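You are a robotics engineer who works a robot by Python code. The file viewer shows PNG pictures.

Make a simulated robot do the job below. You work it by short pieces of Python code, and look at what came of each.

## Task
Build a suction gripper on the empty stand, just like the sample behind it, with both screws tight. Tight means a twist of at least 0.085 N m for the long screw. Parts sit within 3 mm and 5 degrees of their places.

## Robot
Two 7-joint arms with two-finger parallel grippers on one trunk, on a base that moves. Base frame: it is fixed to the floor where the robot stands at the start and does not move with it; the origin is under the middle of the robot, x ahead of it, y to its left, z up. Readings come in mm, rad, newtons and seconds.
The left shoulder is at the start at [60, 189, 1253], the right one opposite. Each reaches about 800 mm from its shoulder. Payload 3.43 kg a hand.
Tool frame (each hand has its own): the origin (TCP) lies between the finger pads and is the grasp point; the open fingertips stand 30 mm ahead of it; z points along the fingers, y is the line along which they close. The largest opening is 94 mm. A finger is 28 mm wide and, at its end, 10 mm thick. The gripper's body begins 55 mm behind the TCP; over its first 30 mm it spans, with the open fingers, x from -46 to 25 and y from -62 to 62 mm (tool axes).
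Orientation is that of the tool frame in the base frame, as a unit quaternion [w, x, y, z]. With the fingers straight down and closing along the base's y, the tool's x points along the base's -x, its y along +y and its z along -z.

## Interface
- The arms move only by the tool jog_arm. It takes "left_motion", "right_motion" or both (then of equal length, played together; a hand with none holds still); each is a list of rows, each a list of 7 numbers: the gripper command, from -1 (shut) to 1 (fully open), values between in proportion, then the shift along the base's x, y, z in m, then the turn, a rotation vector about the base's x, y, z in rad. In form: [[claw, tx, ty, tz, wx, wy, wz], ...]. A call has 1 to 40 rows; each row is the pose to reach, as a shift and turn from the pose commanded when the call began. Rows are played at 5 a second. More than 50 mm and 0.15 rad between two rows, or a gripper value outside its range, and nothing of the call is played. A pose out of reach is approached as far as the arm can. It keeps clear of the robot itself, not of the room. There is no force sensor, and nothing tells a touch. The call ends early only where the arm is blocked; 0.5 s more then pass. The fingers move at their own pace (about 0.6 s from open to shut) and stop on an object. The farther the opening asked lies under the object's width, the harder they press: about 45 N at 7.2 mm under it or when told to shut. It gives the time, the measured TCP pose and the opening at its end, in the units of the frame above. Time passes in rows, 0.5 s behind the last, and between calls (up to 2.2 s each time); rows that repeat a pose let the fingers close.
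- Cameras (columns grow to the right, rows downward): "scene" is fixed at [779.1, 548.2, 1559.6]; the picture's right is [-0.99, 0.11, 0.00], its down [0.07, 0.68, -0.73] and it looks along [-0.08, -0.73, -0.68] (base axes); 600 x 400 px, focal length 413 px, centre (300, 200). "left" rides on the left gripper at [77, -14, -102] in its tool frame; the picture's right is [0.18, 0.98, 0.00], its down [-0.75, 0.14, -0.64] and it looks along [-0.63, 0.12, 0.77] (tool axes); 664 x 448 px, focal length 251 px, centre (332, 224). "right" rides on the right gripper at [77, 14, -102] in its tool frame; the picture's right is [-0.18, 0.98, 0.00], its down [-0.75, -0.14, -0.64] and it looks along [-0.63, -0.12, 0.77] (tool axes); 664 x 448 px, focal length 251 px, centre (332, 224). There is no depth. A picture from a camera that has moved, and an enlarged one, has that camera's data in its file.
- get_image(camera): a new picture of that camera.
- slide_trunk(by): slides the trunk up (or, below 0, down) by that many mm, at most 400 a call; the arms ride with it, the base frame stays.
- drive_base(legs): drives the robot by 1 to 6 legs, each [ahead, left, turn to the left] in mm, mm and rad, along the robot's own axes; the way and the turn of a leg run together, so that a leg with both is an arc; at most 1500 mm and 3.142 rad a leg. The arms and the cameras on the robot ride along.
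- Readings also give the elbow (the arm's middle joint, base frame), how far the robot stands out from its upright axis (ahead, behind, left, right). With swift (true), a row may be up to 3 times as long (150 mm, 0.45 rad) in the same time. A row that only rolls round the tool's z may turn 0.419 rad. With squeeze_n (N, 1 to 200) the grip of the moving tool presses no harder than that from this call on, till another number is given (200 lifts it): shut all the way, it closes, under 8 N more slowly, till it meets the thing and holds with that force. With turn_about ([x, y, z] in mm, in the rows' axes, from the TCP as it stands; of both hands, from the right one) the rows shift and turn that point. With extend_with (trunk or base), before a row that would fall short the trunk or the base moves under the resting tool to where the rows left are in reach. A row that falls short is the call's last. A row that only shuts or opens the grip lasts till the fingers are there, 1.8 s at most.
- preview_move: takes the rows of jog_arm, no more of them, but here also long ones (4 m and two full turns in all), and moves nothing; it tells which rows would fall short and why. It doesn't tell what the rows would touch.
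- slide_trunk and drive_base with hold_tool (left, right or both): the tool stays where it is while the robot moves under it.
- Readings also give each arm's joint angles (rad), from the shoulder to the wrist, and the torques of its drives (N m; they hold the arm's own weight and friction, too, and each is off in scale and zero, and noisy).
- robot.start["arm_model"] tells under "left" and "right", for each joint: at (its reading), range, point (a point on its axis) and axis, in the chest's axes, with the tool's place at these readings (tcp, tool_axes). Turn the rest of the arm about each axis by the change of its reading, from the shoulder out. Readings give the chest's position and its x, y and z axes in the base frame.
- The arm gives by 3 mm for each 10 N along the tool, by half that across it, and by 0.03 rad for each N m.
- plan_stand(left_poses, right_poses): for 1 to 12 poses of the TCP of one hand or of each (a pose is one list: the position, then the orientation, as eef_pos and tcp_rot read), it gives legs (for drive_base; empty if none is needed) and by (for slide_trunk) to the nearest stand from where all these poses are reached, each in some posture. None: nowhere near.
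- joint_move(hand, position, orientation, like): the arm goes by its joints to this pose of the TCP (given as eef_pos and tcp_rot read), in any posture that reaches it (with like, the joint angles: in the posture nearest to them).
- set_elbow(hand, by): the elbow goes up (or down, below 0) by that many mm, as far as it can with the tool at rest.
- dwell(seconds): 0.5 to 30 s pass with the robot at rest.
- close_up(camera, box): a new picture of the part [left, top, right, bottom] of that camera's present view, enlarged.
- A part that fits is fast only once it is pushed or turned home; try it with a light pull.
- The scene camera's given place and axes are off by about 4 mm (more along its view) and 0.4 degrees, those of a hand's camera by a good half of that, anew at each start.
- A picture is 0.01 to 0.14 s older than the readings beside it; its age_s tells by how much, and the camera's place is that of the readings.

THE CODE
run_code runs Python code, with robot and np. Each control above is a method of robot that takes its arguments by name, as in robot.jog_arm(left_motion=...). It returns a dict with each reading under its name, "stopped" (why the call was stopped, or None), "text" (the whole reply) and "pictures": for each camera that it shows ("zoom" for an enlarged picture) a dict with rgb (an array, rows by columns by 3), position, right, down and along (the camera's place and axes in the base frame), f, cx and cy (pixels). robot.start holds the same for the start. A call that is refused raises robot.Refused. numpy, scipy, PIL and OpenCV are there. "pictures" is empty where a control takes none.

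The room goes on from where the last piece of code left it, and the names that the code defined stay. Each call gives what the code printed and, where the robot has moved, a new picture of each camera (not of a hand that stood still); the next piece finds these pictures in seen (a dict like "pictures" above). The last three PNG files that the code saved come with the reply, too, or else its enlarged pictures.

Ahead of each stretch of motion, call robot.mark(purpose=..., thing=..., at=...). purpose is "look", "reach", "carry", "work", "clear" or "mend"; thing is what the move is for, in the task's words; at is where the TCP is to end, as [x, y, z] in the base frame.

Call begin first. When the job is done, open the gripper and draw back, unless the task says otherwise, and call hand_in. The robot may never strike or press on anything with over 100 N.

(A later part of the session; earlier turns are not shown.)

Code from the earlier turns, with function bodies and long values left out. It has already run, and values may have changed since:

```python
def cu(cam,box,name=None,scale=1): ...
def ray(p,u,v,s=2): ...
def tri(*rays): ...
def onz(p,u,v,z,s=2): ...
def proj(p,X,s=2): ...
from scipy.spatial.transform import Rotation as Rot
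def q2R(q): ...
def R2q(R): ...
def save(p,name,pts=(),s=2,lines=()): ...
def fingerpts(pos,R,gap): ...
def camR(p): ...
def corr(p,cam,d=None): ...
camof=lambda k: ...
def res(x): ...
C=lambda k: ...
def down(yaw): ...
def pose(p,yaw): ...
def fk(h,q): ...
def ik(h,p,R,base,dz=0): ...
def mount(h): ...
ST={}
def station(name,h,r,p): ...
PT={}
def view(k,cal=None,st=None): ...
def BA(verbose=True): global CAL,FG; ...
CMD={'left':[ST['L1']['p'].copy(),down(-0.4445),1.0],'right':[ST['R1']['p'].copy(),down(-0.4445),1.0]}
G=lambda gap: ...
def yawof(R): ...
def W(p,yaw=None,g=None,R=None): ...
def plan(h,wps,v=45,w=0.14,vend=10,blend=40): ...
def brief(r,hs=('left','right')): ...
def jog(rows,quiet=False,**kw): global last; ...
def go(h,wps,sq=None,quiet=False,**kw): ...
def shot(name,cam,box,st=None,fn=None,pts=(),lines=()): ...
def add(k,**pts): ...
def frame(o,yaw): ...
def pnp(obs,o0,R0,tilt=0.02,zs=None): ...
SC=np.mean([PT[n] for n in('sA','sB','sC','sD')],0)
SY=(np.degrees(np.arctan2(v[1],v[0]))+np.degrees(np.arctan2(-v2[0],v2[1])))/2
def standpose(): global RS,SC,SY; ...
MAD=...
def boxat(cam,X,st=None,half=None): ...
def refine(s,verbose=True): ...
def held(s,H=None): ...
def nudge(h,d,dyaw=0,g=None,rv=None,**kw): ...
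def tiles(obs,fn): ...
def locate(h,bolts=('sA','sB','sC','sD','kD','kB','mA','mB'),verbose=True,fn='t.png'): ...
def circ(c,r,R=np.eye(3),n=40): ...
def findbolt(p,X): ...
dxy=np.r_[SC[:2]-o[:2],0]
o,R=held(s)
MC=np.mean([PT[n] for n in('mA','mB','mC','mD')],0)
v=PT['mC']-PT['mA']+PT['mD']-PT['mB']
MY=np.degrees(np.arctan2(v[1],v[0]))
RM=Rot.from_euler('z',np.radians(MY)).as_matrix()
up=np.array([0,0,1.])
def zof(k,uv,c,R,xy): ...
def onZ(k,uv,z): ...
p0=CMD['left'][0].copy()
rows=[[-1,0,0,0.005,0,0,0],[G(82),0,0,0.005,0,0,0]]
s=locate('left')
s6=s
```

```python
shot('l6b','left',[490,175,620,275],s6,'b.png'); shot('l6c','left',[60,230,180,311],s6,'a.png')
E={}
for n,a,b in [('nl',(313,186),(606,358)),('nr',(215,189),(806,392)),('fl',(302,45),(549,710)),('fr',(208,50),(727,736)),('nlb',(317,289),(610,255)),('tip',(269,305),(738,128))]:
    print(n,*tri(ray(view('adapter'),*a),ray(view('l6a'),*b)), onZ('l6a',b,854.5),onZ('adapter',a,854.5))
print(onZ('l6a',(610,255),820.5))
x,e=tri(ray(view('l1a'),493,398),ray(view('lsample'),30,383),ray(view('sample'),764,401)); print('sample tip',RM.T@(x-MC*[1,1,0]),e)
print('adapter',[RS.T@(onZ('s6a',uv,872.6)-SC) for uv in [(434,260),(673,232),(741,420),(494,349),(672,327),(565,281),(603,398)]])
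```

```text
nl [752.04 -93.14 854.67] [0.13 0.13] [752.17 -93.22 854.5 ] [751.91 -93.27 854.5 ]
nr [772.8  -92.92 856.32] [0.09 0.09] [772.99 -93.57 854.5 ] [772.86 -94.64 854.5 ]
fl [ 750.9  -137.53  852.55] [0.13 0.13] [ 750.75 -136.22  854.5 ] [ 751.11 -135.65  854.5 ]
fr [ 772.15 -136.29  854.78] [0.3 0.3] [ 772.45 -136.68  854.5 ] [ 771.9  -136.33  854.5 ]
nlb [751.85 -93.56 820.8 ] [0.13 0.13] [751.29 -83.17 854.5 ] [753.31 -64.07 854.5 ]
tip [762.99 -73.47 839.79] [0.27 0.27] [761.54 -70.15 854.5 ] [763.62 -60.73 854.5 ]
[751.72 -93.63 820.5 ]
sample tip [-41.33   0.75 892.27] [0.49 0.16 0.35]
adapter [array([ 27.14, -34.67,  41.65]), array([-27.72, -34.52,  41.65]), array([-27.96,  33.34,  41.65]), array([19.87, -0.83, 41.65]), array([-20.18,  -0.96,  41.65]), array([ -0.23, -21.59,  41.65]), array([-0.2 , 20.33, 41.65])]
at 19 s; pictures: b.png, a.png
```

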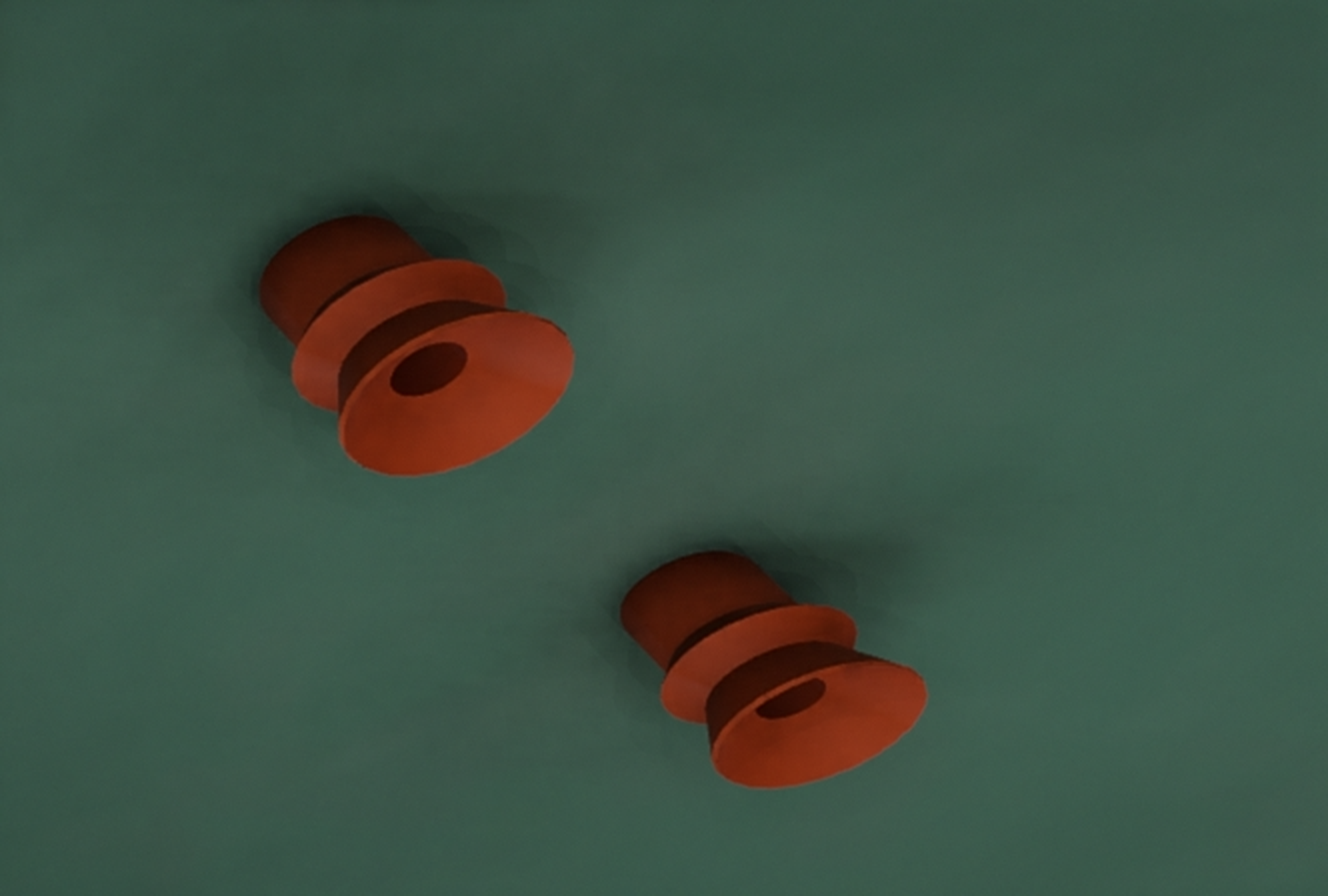

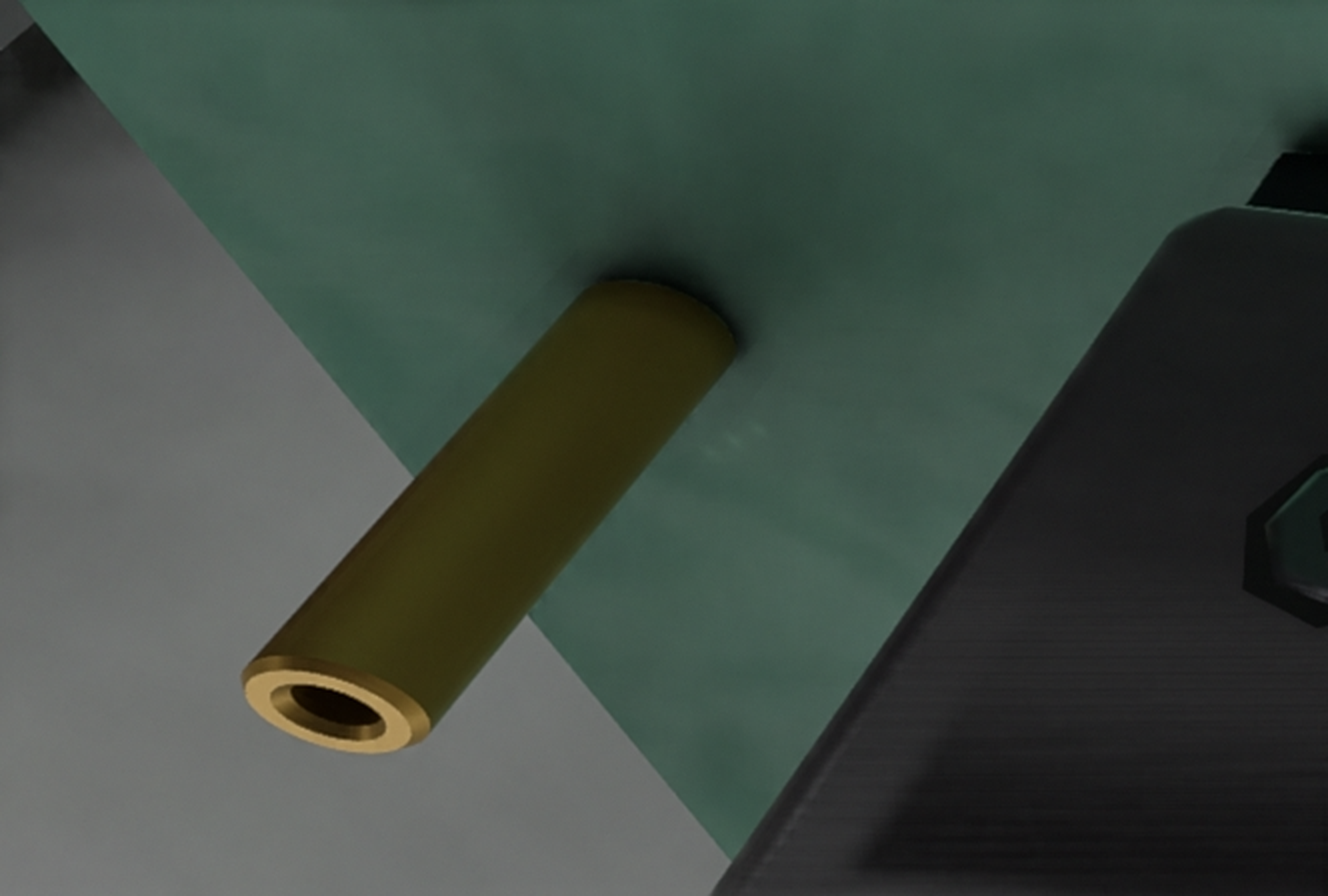

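```python
CMD['left'][0]=CMD['left'][0]+[-0.9,1.6,0.3]   # persistent offset of my book-keeping against the measured TCP
robot.mark(purpose='reach',thing='vacuum ejector',at=[762,-115,865])
rows=plan('left',[W([762,-115.3,864.5],-91.3,G(36))],v=25,vend=6); rows+=[[-1.0]+rows[-1][1:]]
r=jog({'left':rows})
if 18<r['left_finger_gap']<24:
    robot.mark(purpose='carry',thing='vacuum ejector',at=[674,-297,917])
    r=go('left',[W([762,-118,940],-88),W([680,-285,952],0),W([673.8,-297.2,929],SY)],blend=35)
    s=locate('left'); s7=s
    shot('l7a','left',[220,65,460,227],s,'a.png'); shot('s7a','scene',[260,135,360,202],None,'c.png')
```

```text
t 20.3 stopped None
left pos [762.3, -115.0, 864.7] -cmd [0.3 0.3 0.2] rot-cmd [5.7 2.8 0.1] yaw -91.3 gap 20.8 
   q [0.042, 0.597, 1.009, 1.527, -0.246, 0.012, -0.946] tau [-0.5, -17.16, -8.99, -0.52, -0.04, -0.02, -0.01]
t 24.1 stopped None
left pos [674.2, -299.2, 929.2] -cmd [ 0.4 -2.   0.2] rot-cmd [ 5.9  2.2 -1.4] yaw 4.7 gap 20.8 
   q [-0.595, 0.581, 0.714, 1.634, -0.002, 0.215, 1.124] tau [-0.07, -18.51, -11.4, -1.24, -0.05, 0.03, -0.12]
L16 TCP [ 674.38 -298.54  928.99] (vs readings [ 0.    0.44 -0.26] [-0.6  0.5  0.4] ) yaw 4.75 tilt [-1.7  4.5] -cmd [ 0.58 -1.34 -0.01] {'sA': [-0.03, 0.09], 'sB': [0.11, 0.05], 'sC': [0.14, -0.04], 'sD': [-0.11, -0.2], 'kD': [-0.06, 0.02]}
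at 24 s; pictures: scene, left, t.png, a.png, c.png
```

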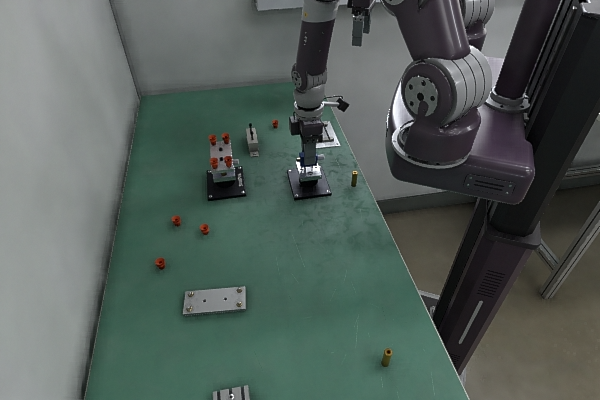

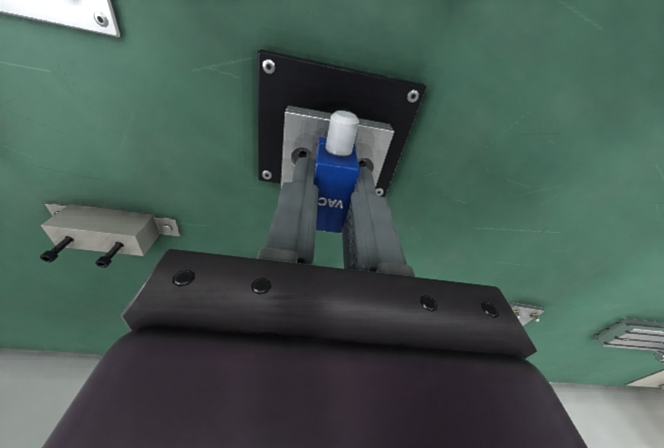

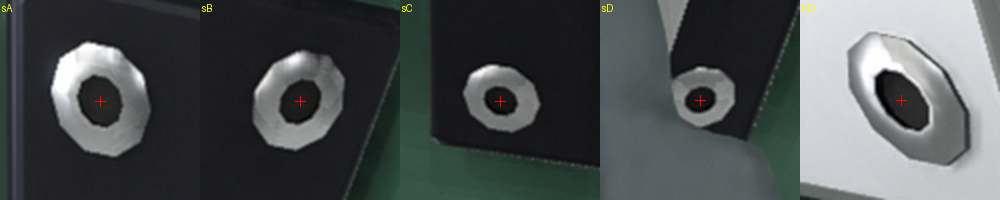

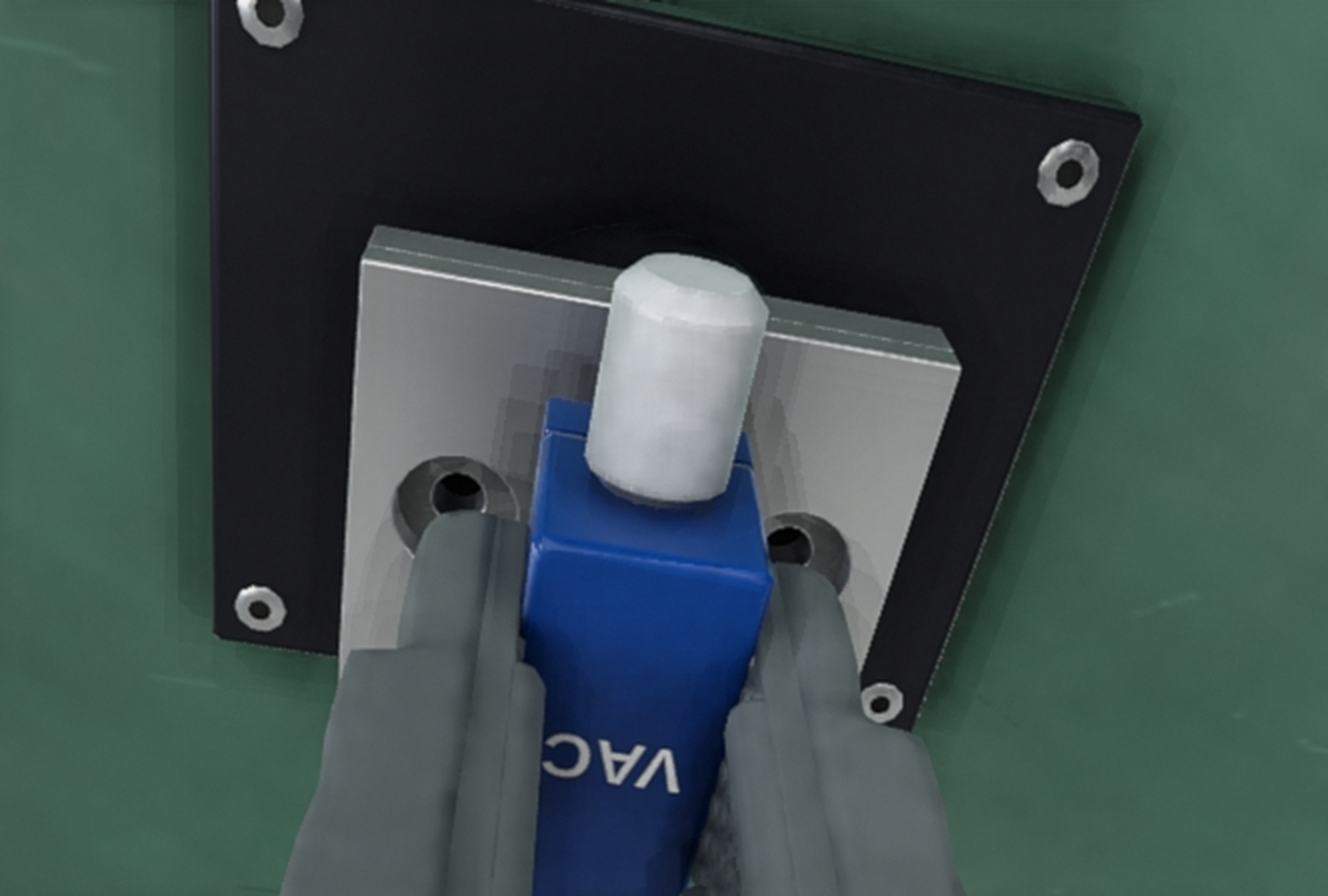

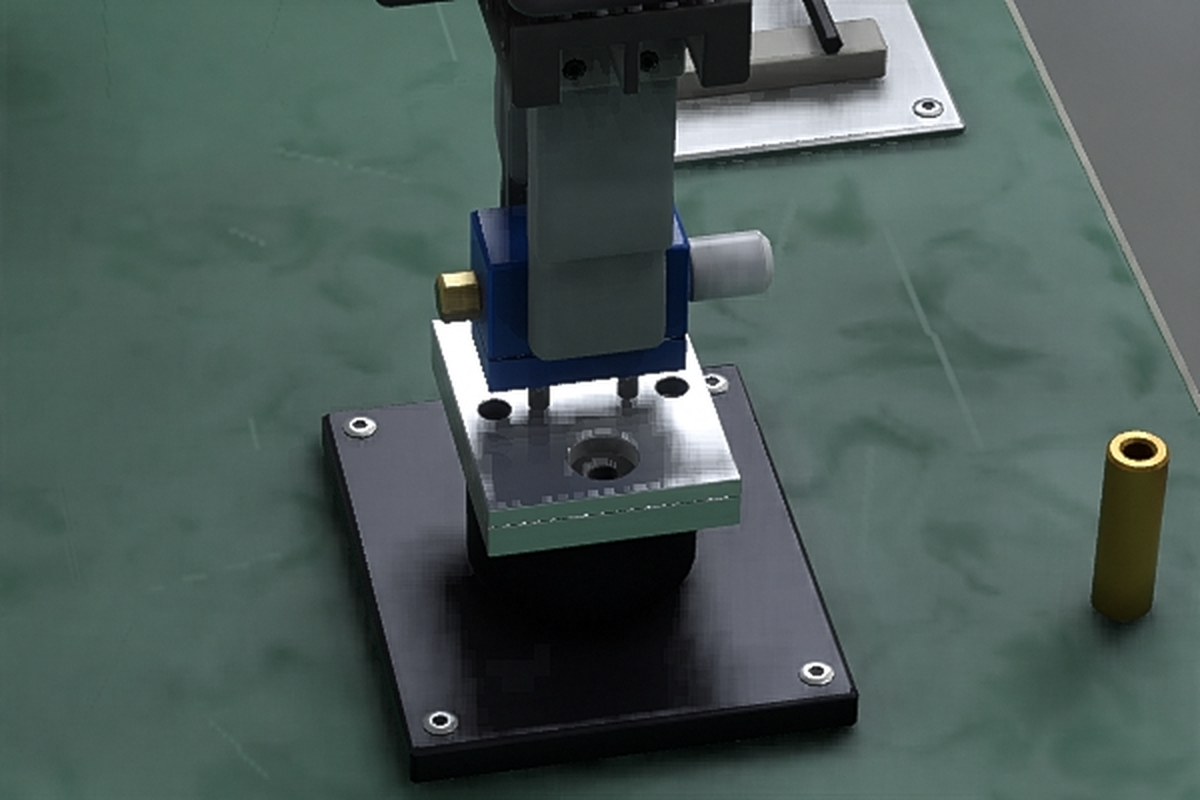

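```python
ob=[('l7a',MAD[n],uv) for n,uv in dict(ad1=(362,261),ad2=(961,368),ad1b=(378,225),ad2b=(941,327)).items()]+[('s7a',MAD[n],uv) for n,uv in dict(ad4=(433,321),ad3=(488,510),ad2=(741,480),ahf=(494,409),ahn=(672,387),cb2=(603,457),ad3b=(490,556),ad2b=(740,524)).items()]
AO,AR=pnp(ob,np.r_[SC[:2],872.6],RS,tilt=0.003); print('adapter',RS.T@(AO-SC*[1,1,0]))
ob=[('l7a',(-21.8,-10.8,0),(549,398)),('l7a',(-21.5,-10.5,33.7),(536,545)),('l7a',(-21.5,10.5,33.7),(771,578)),('l7a',(-21.8,-10.8,8),(546,433)),('l7a',(-21.8,10.8,8),(753,466)),('l7a',(-41.5,0,19.5),(692,274)),
('s7a',(21.8,10.8,0),(490,391)),('s7a',(-21.8,10.8,0),(686,368)),('s7a',(21.5,10.5,33.7),(491,264)),('s7a',(-21.5,10.5,33.7),(689,247)),('s7a',(21.5,-10.5,33.7),(472,211))]
o,R=pnp(ob,np.r_[SC[:2],885],RS,tilt=0.02)
for k,m,uv in ob: print(k,m,(proj(view(k),o+R@m)-uv).round(1))
S=ST[s7]; HELD=(S['R'].T@(o-S['p']),S['R'].T@R); print('in hand',HELD[0]); held(s7)
```

```text
pnp rms px 1.22 o [ 673.74 -297.25  872.61] yaw 5.02 zaxis [-0.1  1.3]
adapter [ -0.13  -0.46 872.61]
pnp rms px 2.23 o [ 675.09 -298.23  885.15] yaw 5.69 zaxis [-17.1 -13.3]
l7a (-21.8, -10.8, 0) [-0.4  3.2]
l7a (-21.5, -10.5, 33.7) [ 0.8 -2. ]
l7a (-21.5, 10.5, 33.7) [-0.4  0.6]
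l7a (-21.8, -10.8, 8) [-0.4 -3.7]
l7a (-21.8, 10.8, 8) [-0.3 -3.4]
l7a (-41.5, 0, 19.5) [0.2 5.8]
s7a (21.8, 10.8, 0) [-0.2  1.8]
s7a (-21.8, 10.8, 0) [-0.2  1.9]
s7a (21.5, 10.5, 33.7) [1.9 1.6]
s7a (-21.5, 10.5, 33.7) [ 1.3 -3.7]
s7a (21.5, -10.5, 33.7) [ 1.1 -2.5]
in hand [-0.79  0.05 43.83]
held in stand frame [  1.14  -1.55 885.15] yaw 0.91 zaxis [-18.2 -11.8]
at 24 s; pictures: none, as the robot has not moved
```

```python
ob=[('l7a',(-21.8,-10.8,0.2),(549,398)),('l7a',(-21.5,-10.5,33.8),(536,545)),('l7a',(-21.5,10.5,33.8),(771,578)),('l7a',(-21.8,-10.8,9),(546,433)),('l7a',(-21.8,10.8,9),(753,466)),
('s7a',(21.8,10.8,0.2),(490,391)),('s7a',(-21.8,10.8,0.2),(686,368)),('s7a',(21.5,10.5,33.8),(491,264)),('s7a',(21.5,-10.5,33.8),(472,211)),('s7a',(21.8,10.8,9),(491,360)),('s7a',(-21.8,10.8,9),(686,338))]
o,R=pnp(ob,np.r_[SC[:2],885],RS,tilt=0.01)
print([(proj(view(k),o+R@m)-uv).round(1).tolist() for k,m,uv in ob])
S=ST[s7]; HELD=(S['R'].T@(o-S['p']),S['R'].T@R); print('in hand',HELD[0]); held(s7)
AY=np.degrees(np.arctan2(AR[1,0],AR[0,0])); oy=np.degrees(np.arctan2(R[1,0],R[0,0]))
r=nudge('left',np.r_[AO[:2]-o[:2],880.8-o[2]],AY-oy)
s=locate('left'); o,R=held(s); print('to adapter',RS.T@(o-AO))
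```

```text
pnp rms px 1.23 o [ 674.94 -298.38  884.98] yaw 5.44 zaxis [-10.  -11.1]
[[-0.6, 1.8], [0.7, -1.2], [-0.5, 2.3], [-0.9, -1.5], [0.2, -0.2], [0.1, 1.6], [0.3, 1.1], [1.1, 2.1], [0.7, -2.2], [-0.7, 0.2], [1.7, -1.2]]
in hand [-0.63 -0.1  44.  ]
held in stand frame [  0.98  -1.69 884.98] yaw 0.65 zaxis [-10.9 -10.2]
t 25.1 stopped None
left pos [673.6, -297.4, 925.1] -cmd [ 1.   -1.33  0.28] rot-cmd [1.8 4.1 1.8] yaw 4.47 gap 20.8 
   q [-0.593, 0.592, 0.717, 1.63, 0.012, 0.206, 1.105] tau [0.49, -17.07, -11.26, -1.51, -0.09, 0.07, -0.01]
L17 TCP [ 672.91 -298.12  925.65] (vs readings [-0.79 -0.51  0.24] [-0.5  0.4 -3.8] ) yaw 4.29 tilt [-4.1  2. ] -cmd [ 0.31 -2.05  0.84] {'sA': [0.16, 0.07], 'sB': [0.01, -0.01], 'sC': [0.22, -0.14], 'sD': [-0.51, 0.12], 'kD': [-0.09, -0.05]}
held in stand frame [ -0.57  -1.26 881.65] yaw 0.2 zaxis [-8.3 -7.8]
to adapter [-0.44 -0.79  9.03]
at 25 s; pictures: scene, left, t.png
```

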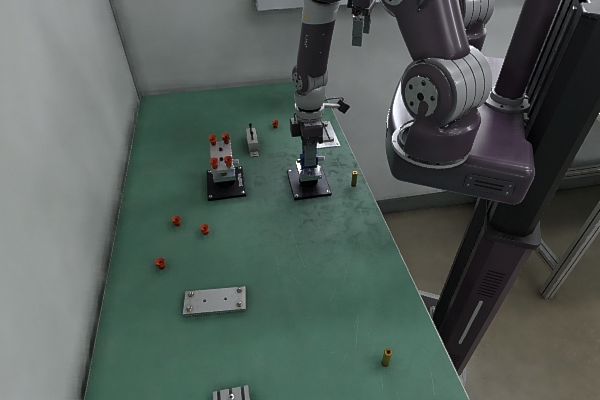

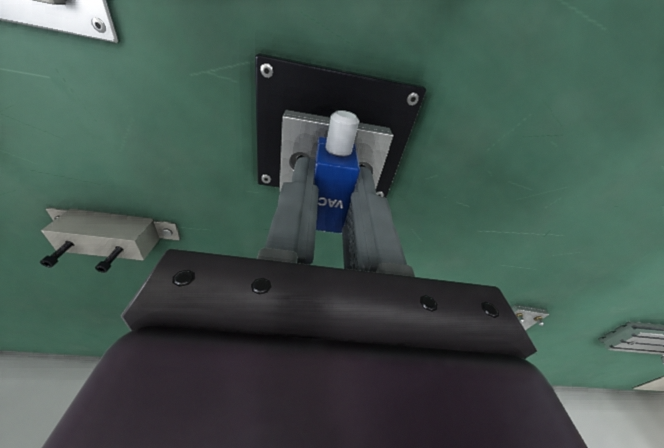

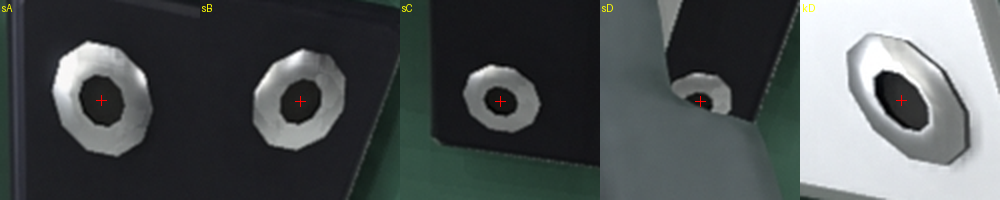

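```python
ST[s]['obs']=[x for x in ST[s]['obs'] if x[1]!='sD']; refine(s); o,R=held(s)
robot.mark(purpose='work',thing='vacuum ejector',at=[673,-297,917])
p0=CMD['left'][0].copy(); dxy=np.r_[AO[:2]-o[:2],0]
r=go('left',[W(p0+dxy+[0,0,-1.2]),W(p0+dxy+[0,0,-13.5])],v=4,vend=2,blend=0.5)
s=locate('left',bolts=('sA','sB','sC','kD')); o,R=held(s); print('to adapter',RS.T@(o-AO))
shot('l8a','left',[220,65,460,227],s,'a.png'); shot('s8a','scene',[260,135,360,202],None,'c.png')
```

```text
L17 TCP [ 672.83 -298.04  925.7 ] (vs readings [-0.87 -0.42  0.29] [-0.7  0.5 -3.2] ) yaw 4.33 tilt [-4.2  1.9] -cmd [ 0.23 -1.97  0.88] {'sA': [0.11, 0.12], 'sB': [-0.1, 0.1], 'sC': [0.12, -0.13], 'kD': [-0.09, -0.09]}
held in stand frame [ -0.65  -1.18 881.69] yaw 0.23 zaxis [-8.2 -7.7]
t 26.4 stopped None
left pos [674.7, -296.4, 917.2] -cmd [ 1.64 -1.08  5.88] rot-cmd [-2.2  3.9  1.8] yaw 4.47 gap 20.8 
   q [-0.59, 0.616, 0.723, 1.611, 0.026, 0.19, 1.086] tau [-1.27, -9.55, -5.77, -0.89, -0.12, -0.43, 0.09]
L18 TCP [ 673.82 -296.94  917.37] (vs readings [-0.53  0.17 -0.11] [-0.   0.4 -0.5] ) yaw 4.43 tilt [-4.6 -1.1] -cmd [ 0.76 -1.62  6.05] {'sA': [-0.04, 0.06], 'sB': [0.02, 0.06], 'sC': [0.06, -0.13], 'kD': [-0.02, -0.02]}
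held in stand frame [  0.4   -0.29 873.36] yaw 0.33 zaxis [-7.5 -4.8]
to adapter [0.53 0.18 0.75]
at 26 s; pictures: scene, left, t.png, a.png, c.png
```

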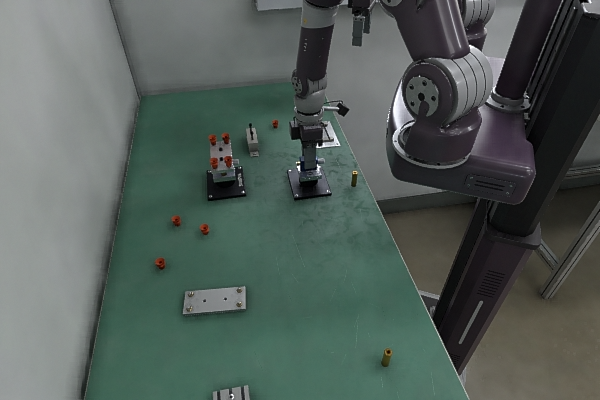

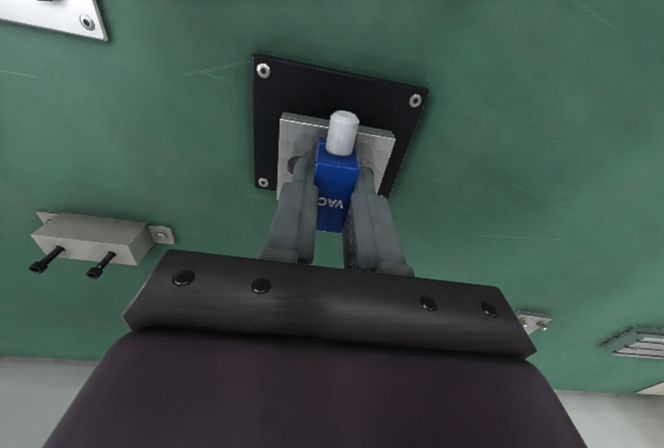

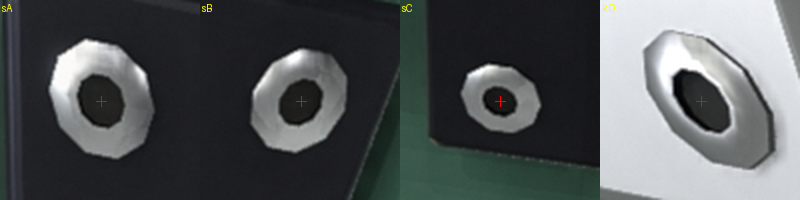

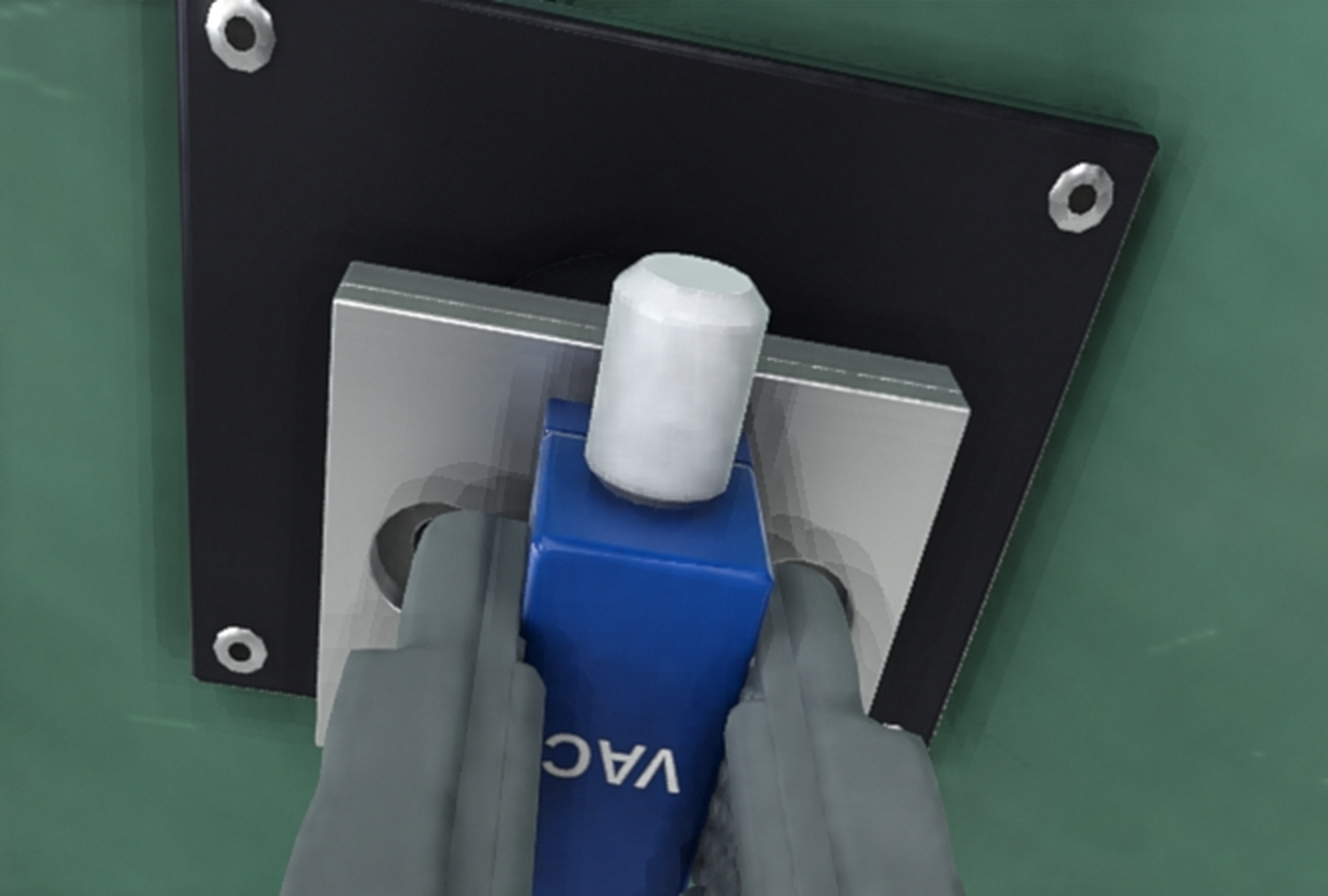

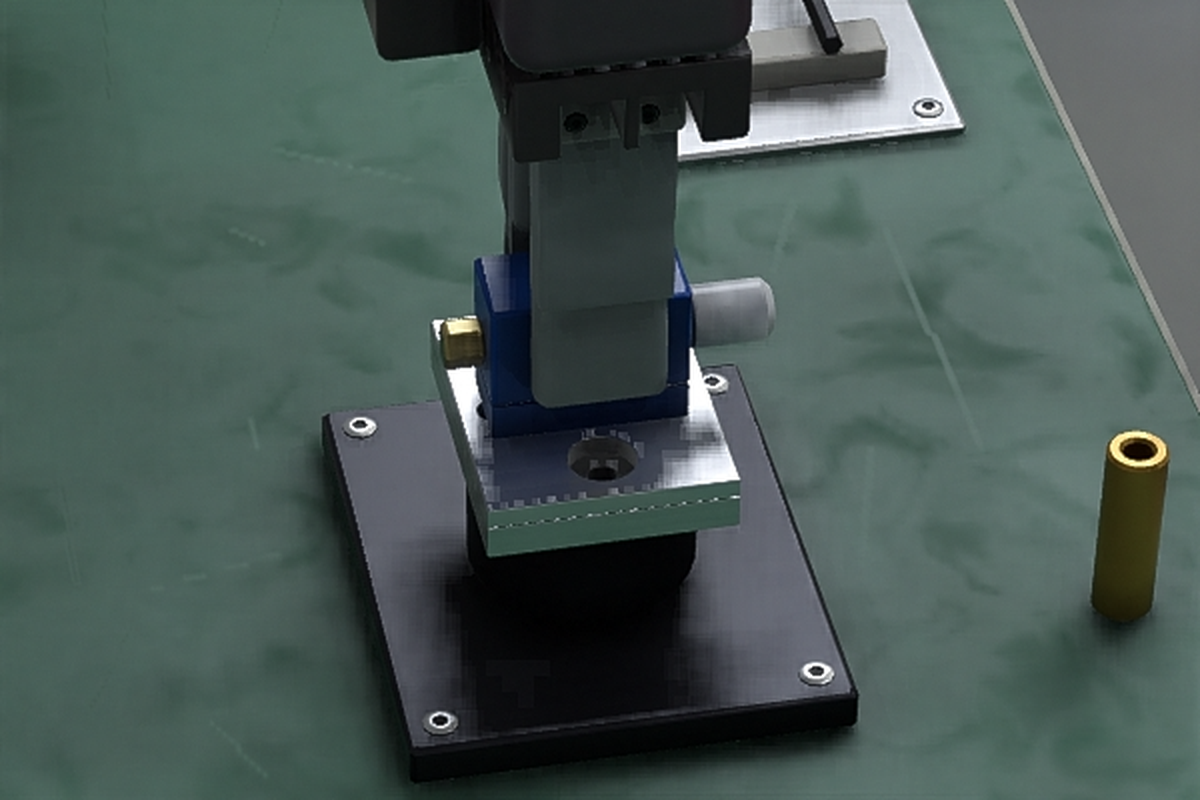

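```python
r=nudge('left',np.array([0,0,-4.5]),v=4,vend=3)
s=locate('left',bolts=('sA','sB','sC','kD'),fn=None); o,R=held(s); print('to adapter',RS.T@(o-AO))
shot('s9a','scene',[260,135,360,202],None,'a.png')
r=nudge('left',np.array([0,0,12.3]),v=6,vend=3)
s=locate('left',bolts=('sA','sB','sC','kD'),fn=None); o,R=held(s); print('to adapter',RS.T@(o-AO))
shot('s9b','scene',[260,135,360,202],None,'c.png')
```

```text
t 27.2 stopped None
left pos [674.6, -296.5, 917.2] -cmd [ 1.54 -1.18 10.38] rot-cmd [-2.1  1.9 -0.2] yaw 4.36 gap 20.8 
   q [-0.59, 0.62, 0.721, 1.609, 0.019, 0.194, 1.093] tau [-2.73, -5.52, -2.05, 0.72, 0.2, -0.7, 0.06]
L19 TCP [ 673.7  -296.98  917.32] (vs readings [-0.57  0.2  -0.16] [-0.   0.4  0.2] ) yaw 4.4 tilt [-3.  -0.8] -cmd [ 0.64 -1.66 10.5 ] {'sA': [-0.07, 0.04], 'sB': [0.04, 0.03], 'sC': [0.09, -0.14], 'kD': [-0.02, 0.02]}
held in stand frame [  0.35  -0.31 873.31] yaw 0.31 zaxis [-9.1 -5. ]
to adapter [0.47 0.15 0.7 ]
t 28.3 stopped None
left pos [671.3, -295.2, 919.3] -cmd [-1.76  0.12  0.18] rot-cmd [1.8 4.1 1.8] yaw 4.47 gap 20.8 
   q [-0.593, 0.604, 0.724, 1.625, 0.01, 0.192, 1.105] tau [-0.19, -16.81, -10.54, -1.25, 0.04, 0.18, -0.06]
L20 TCP [ 672.95 -296.38  919.  ] (vs readings [ 0.59 -0.38 -0.56] [ 0.1  0.1 -0.8] ) yaw 4.45 tilt [-3.7  2.4] -cmd [-0.11 -1.07 -0.12] {'sA': [-0.05, 0.05], 'sB': [-0.02, 0.09], 'sC': [0.05, -0.08], 'kD': [0.01, -0.05]}
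held in stand frame [ -0.37   0.49 874.99] yaw 0.35 zaxis [-8.7 -8.3]
to adapter [-0.25  0.95  2.38]
at 28 s; pictures: scene, a.png, c.png
```

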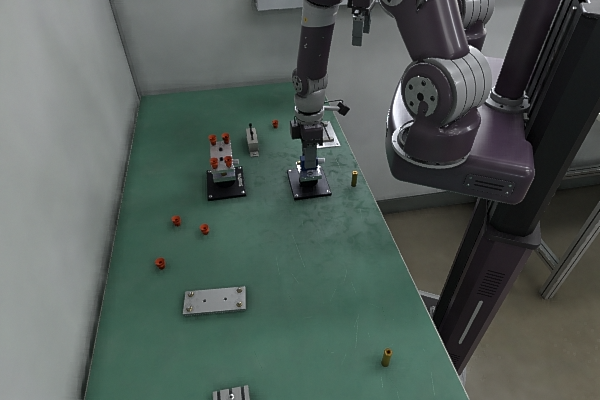

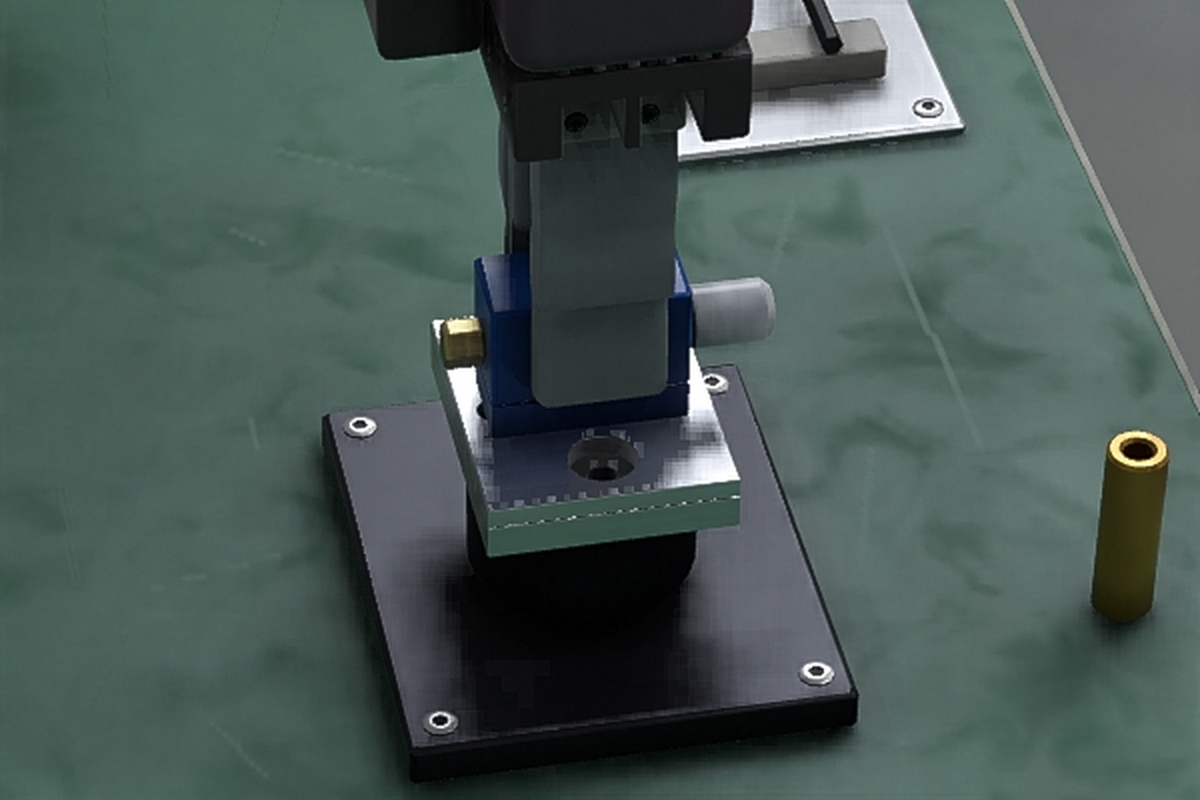

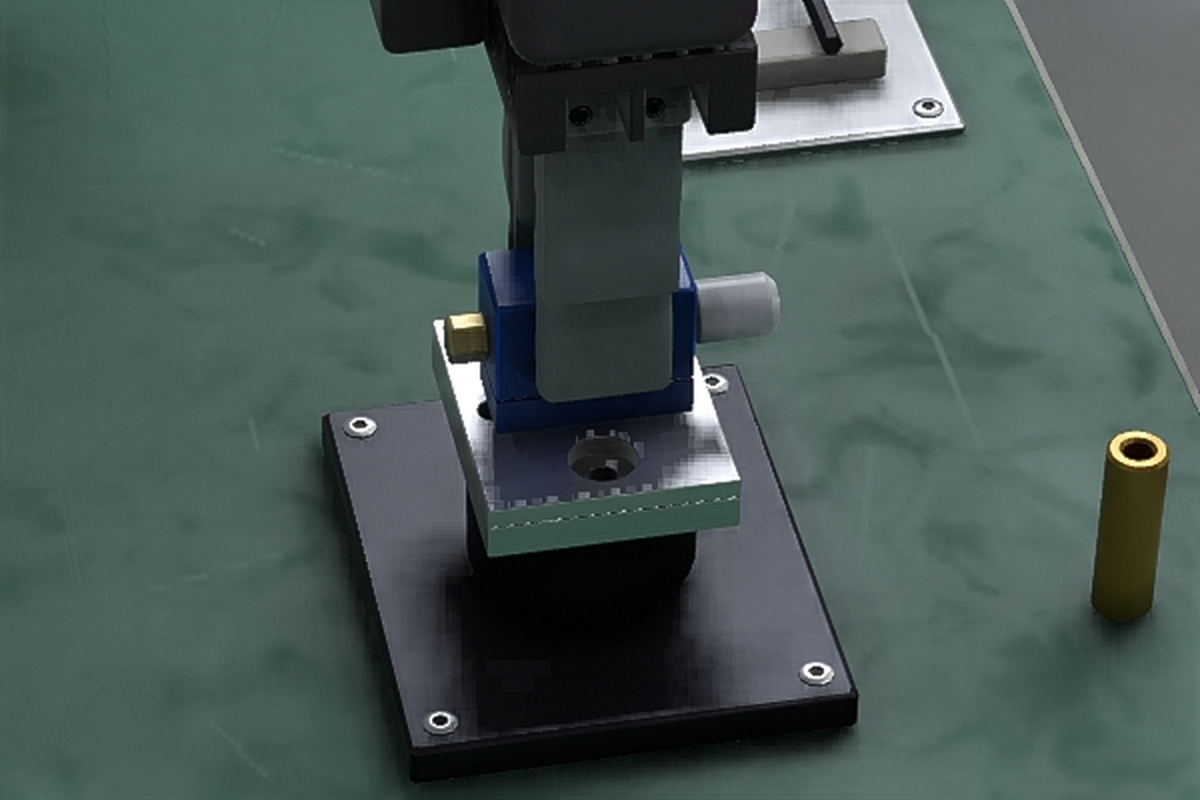

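```python
x,e=tri(ray(view('l6c'),336,712),ray(view('stand'),960,270)); print('sp1',x,e); SP1=onZ('stand',(960,270),864.5); print(SP1)
rows=plan('left',[W(CMD['left'][0]+[0.4,-0.4,-3.0])],v=4,vend=3); rows+=[[G(38)]+rows[-1][1:]]
r=jog({'left':rows},quiet=True)
p0=CMD['left'][0].copy(); yaw=55
tx=down(np.radians(yaw))[:,0]; tgt=SP1+6.5*tx
rows=plan('left',[W(p0+[0,0,38]),W([tgt[0]+8,tgt[1],948],yaw-5),W([tgt[0],tgt[1],912],yaw,G(34))],blend=20)
print(robot.preview_move(left_motion=rows)['text'],len(rows))
```

```text
sp1 [ 552.84 -276.82  864.19] [0.1 0.1]
[ 552.95 -276.59  864.5 ]
every row is in reach 10
at 29 s; pictures: scene, left
```

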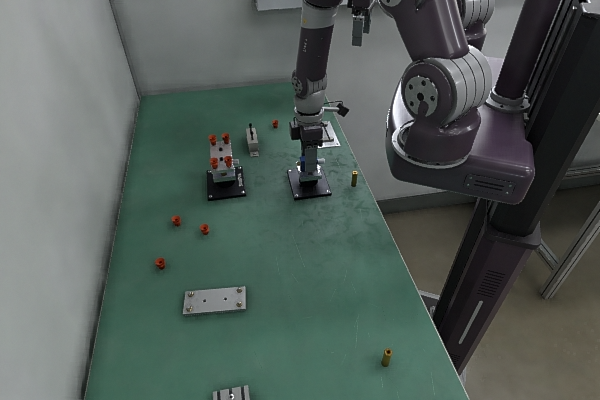

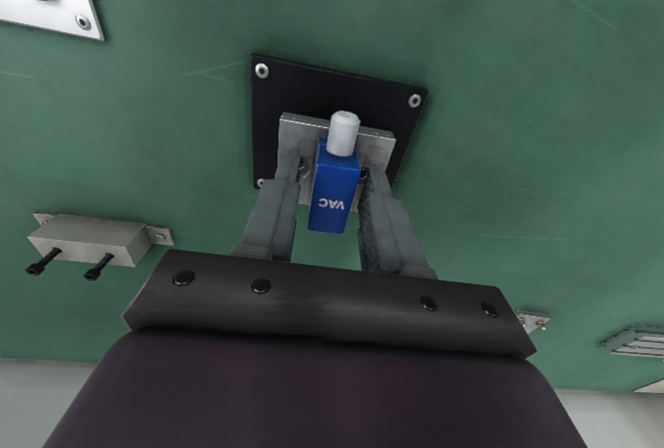

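```python
robot.mark(purpose='reach',thing='spacer',at=[float(tgt[0]),float(tgt[1]),881])
r=jog({'left':rows})
s=locate('left'); s10=s
shot('l10a','left',[240,75,440,210],s,'a.png',pts=[SP1,SP1-[0,0,44]]); shot('s10a','scene',[270,140,370,207],None,'c.png')
```

```text
t 31.7 stopped None
left pos [548.1, -282.4, 912.4] -cmd [-1.13 -0.48  0.4 ] rot-cmd [-4.5 -0.1  0.5] yaw 55.03 gap 35.0 
   q [-0.955, 0.483, 0.895, 1.728, 0.105, 0.031, 2.255] tau [-0.36, -15.17, -9.84, -1.03, -0.03, 0.05, 0.05]
L21 TCP [ 547.94 -282.74  911.25] (vs readings [-0.29  0.23 -1.39] [0.1 0.6 1.7] ) yaw 55.12 tilt [-1.7 -3.2] -cmd [-1.28 -0.83 -0.75] {'sA': [-0.14, 0.0], 'sC': [0.09, -0.07], 'mB': [0.04, 0.05]}
at 32 s; pictures: scene, left, t.png, a.png, c.png
```

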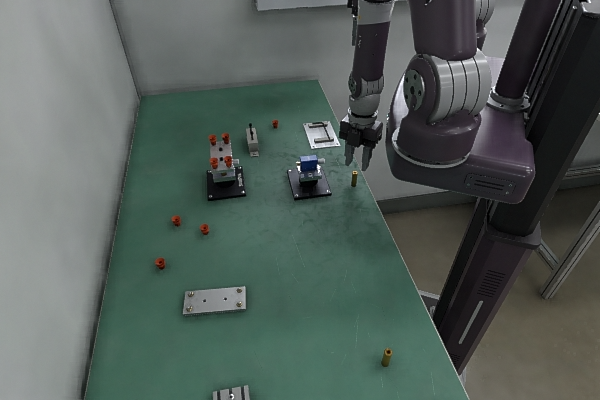

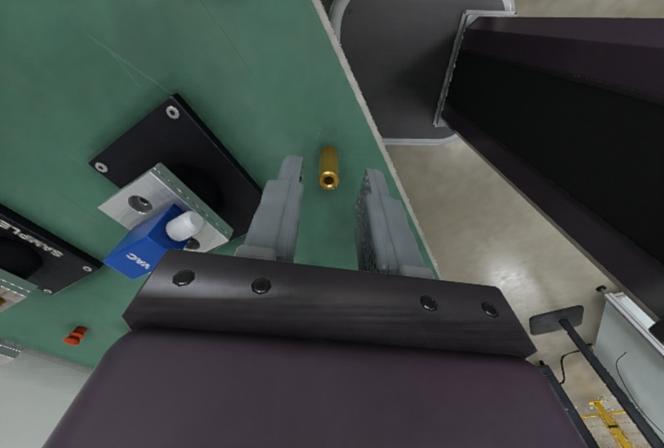

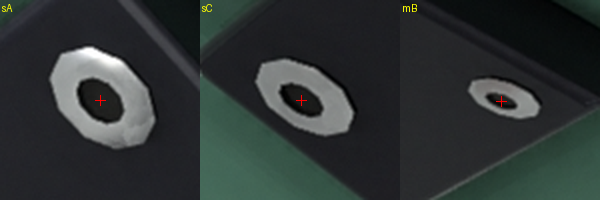

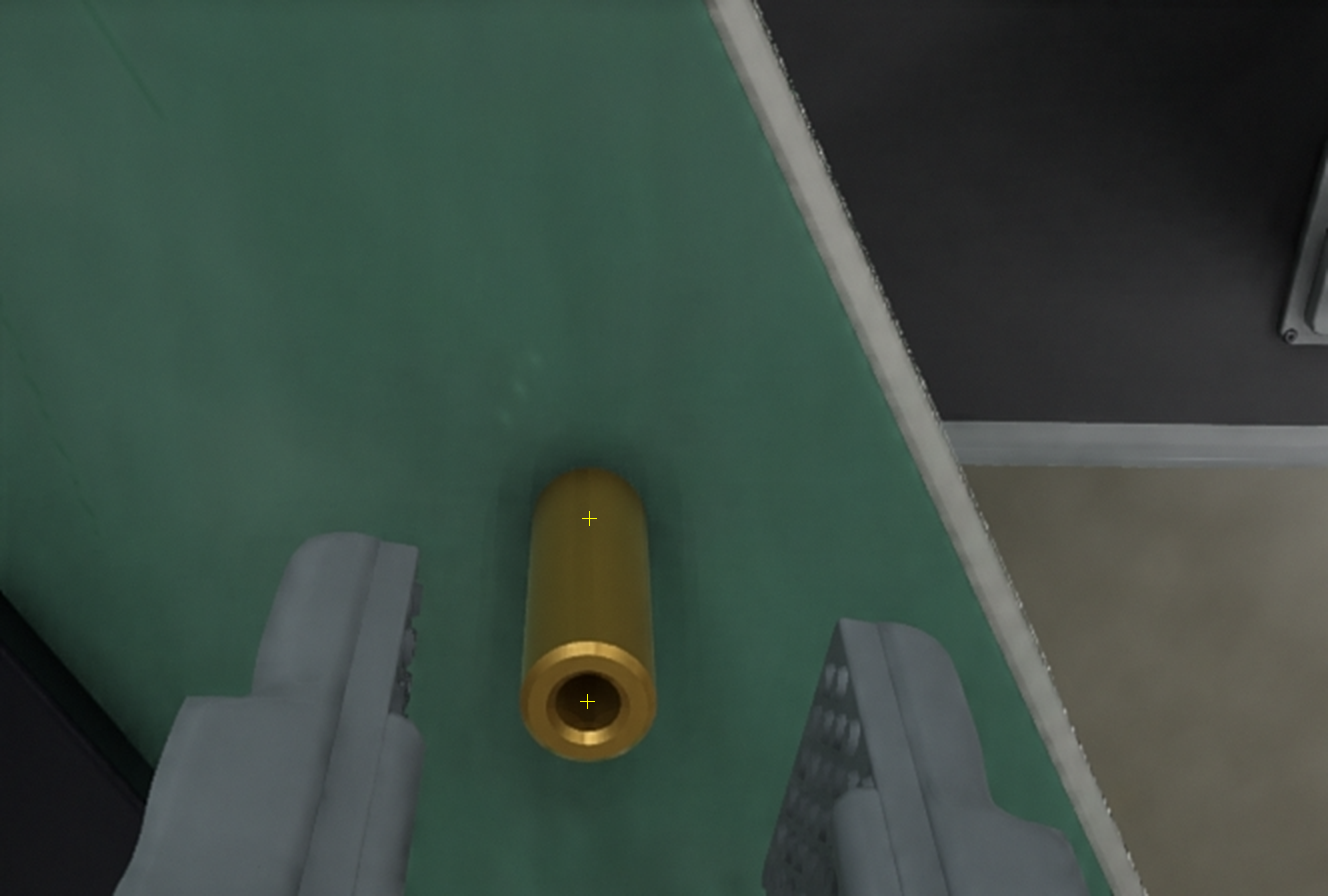

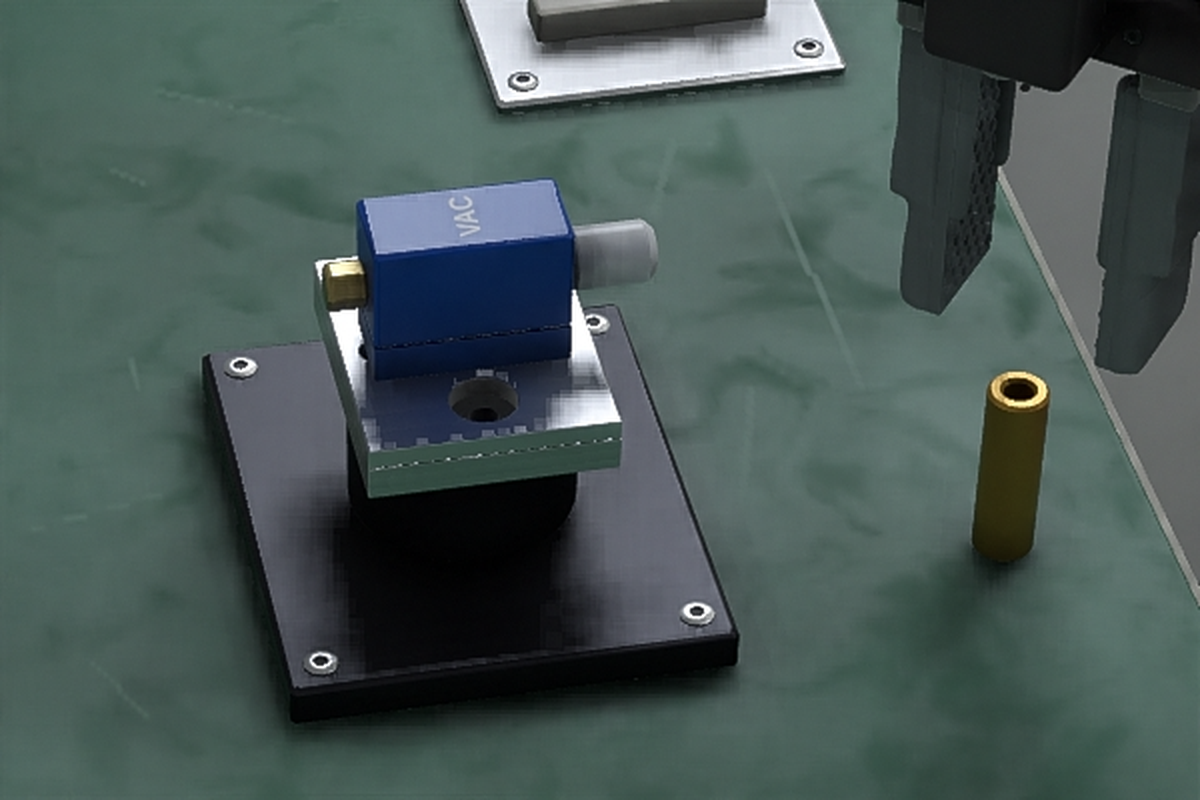

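```python
def sf(x,y,z): return np.r_[(AO+AR@[x,y,0])[:2],z]
rows=plan('left',[W([tgt[0]+0.7,tgt[1]+0.4,881.6],55,G(24))],v=22,vend=5); rows+=[[-1.0]+rows[-1][1:]]
r=jog({'left':rows}); zg=r['left_eef_pos'][2]
s=locate('left',fn=None); zg=ST[s]['p'][2]
shot('l11a','left',[240,90,440,225],s,'b.png')
if 9<r['left_finger_gap']<14:
    robot.mark(purpose='carry',thing='spacer',at=sf(0,-27.5,929).tolist())
    r=go('left',[W(CMD['left'][0]+[3,-3,55],60),W(sf(-55,-38,960),82),W(sf(0,-27.8,958),SY+90),W(sf(0,-27.5,940),SY+90)],blend=25)
    s=locate('left'); s12=s
    shot('l12a','left',[240,90,440,225],s,'a.png'); shot('s12a','scene',[260,130,360,197],None,'c.png')
```

```text
t 33.5 stopped None
left pos [550.0, -282.7, 882.8] -cmd [ 0.07 -1.18  1.2 ] rot-cmd [2.6 3.6 2.2] yaw 55.13 gap 12.5 
   q [-0.951, 0.555, 0.967, 1.606, 0.138, 0.017, 2.22] tau [-0.2, -15.65, -9.48, -0.63, -0.09, -0.03, -0.02]
L22 TCP [ 549.52 -282.99  882.11] (vs readings [-0.66  0.65 -0.8 ] [ 0.7 -0.  -0.1] ) yaw 55.1 tilt [-3.1  4.1] -cmd [-0.41 -1.47  0.51] {'sA': [-0.04, -0.02], 'sB': [-0.04, 0.06], 'sC': [0.13, -0.09], 'mB': [-0.03, 0.05]}
t 35.7 stopped None
left pos [676.1, -325.6, 939.5] -cmd [-0.05 -0.95 -0.5 ] rot-cmd [ 2.9 -2.7  2.8] yaw 94.94 gap 12.4 
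   q [-0.63, 0.602, 0.672, 1.569, -0.005, 0.297, 2.737] tau [-0.26, -19.11, -11.44, -1.35, 0.09, -0.2, -0.03]
L23 TCP [ 675.3  -325.93  939.26] (vs readings [-1.08 -0.13 -0.28] [-0.1 -0.   0.2] ) yaw 94.95 tilt [1.9 2.8] -cmd [-0.84 -1.29 -0.74] {'sA': [0.01, 0.0], 'sC': [0.02, 0.02], 'sD': [0.01, -0.08], 'mB': [-0.01, 0.04]}
at 36 s; pictures: scene, left, t.png, a.png, c.png
```

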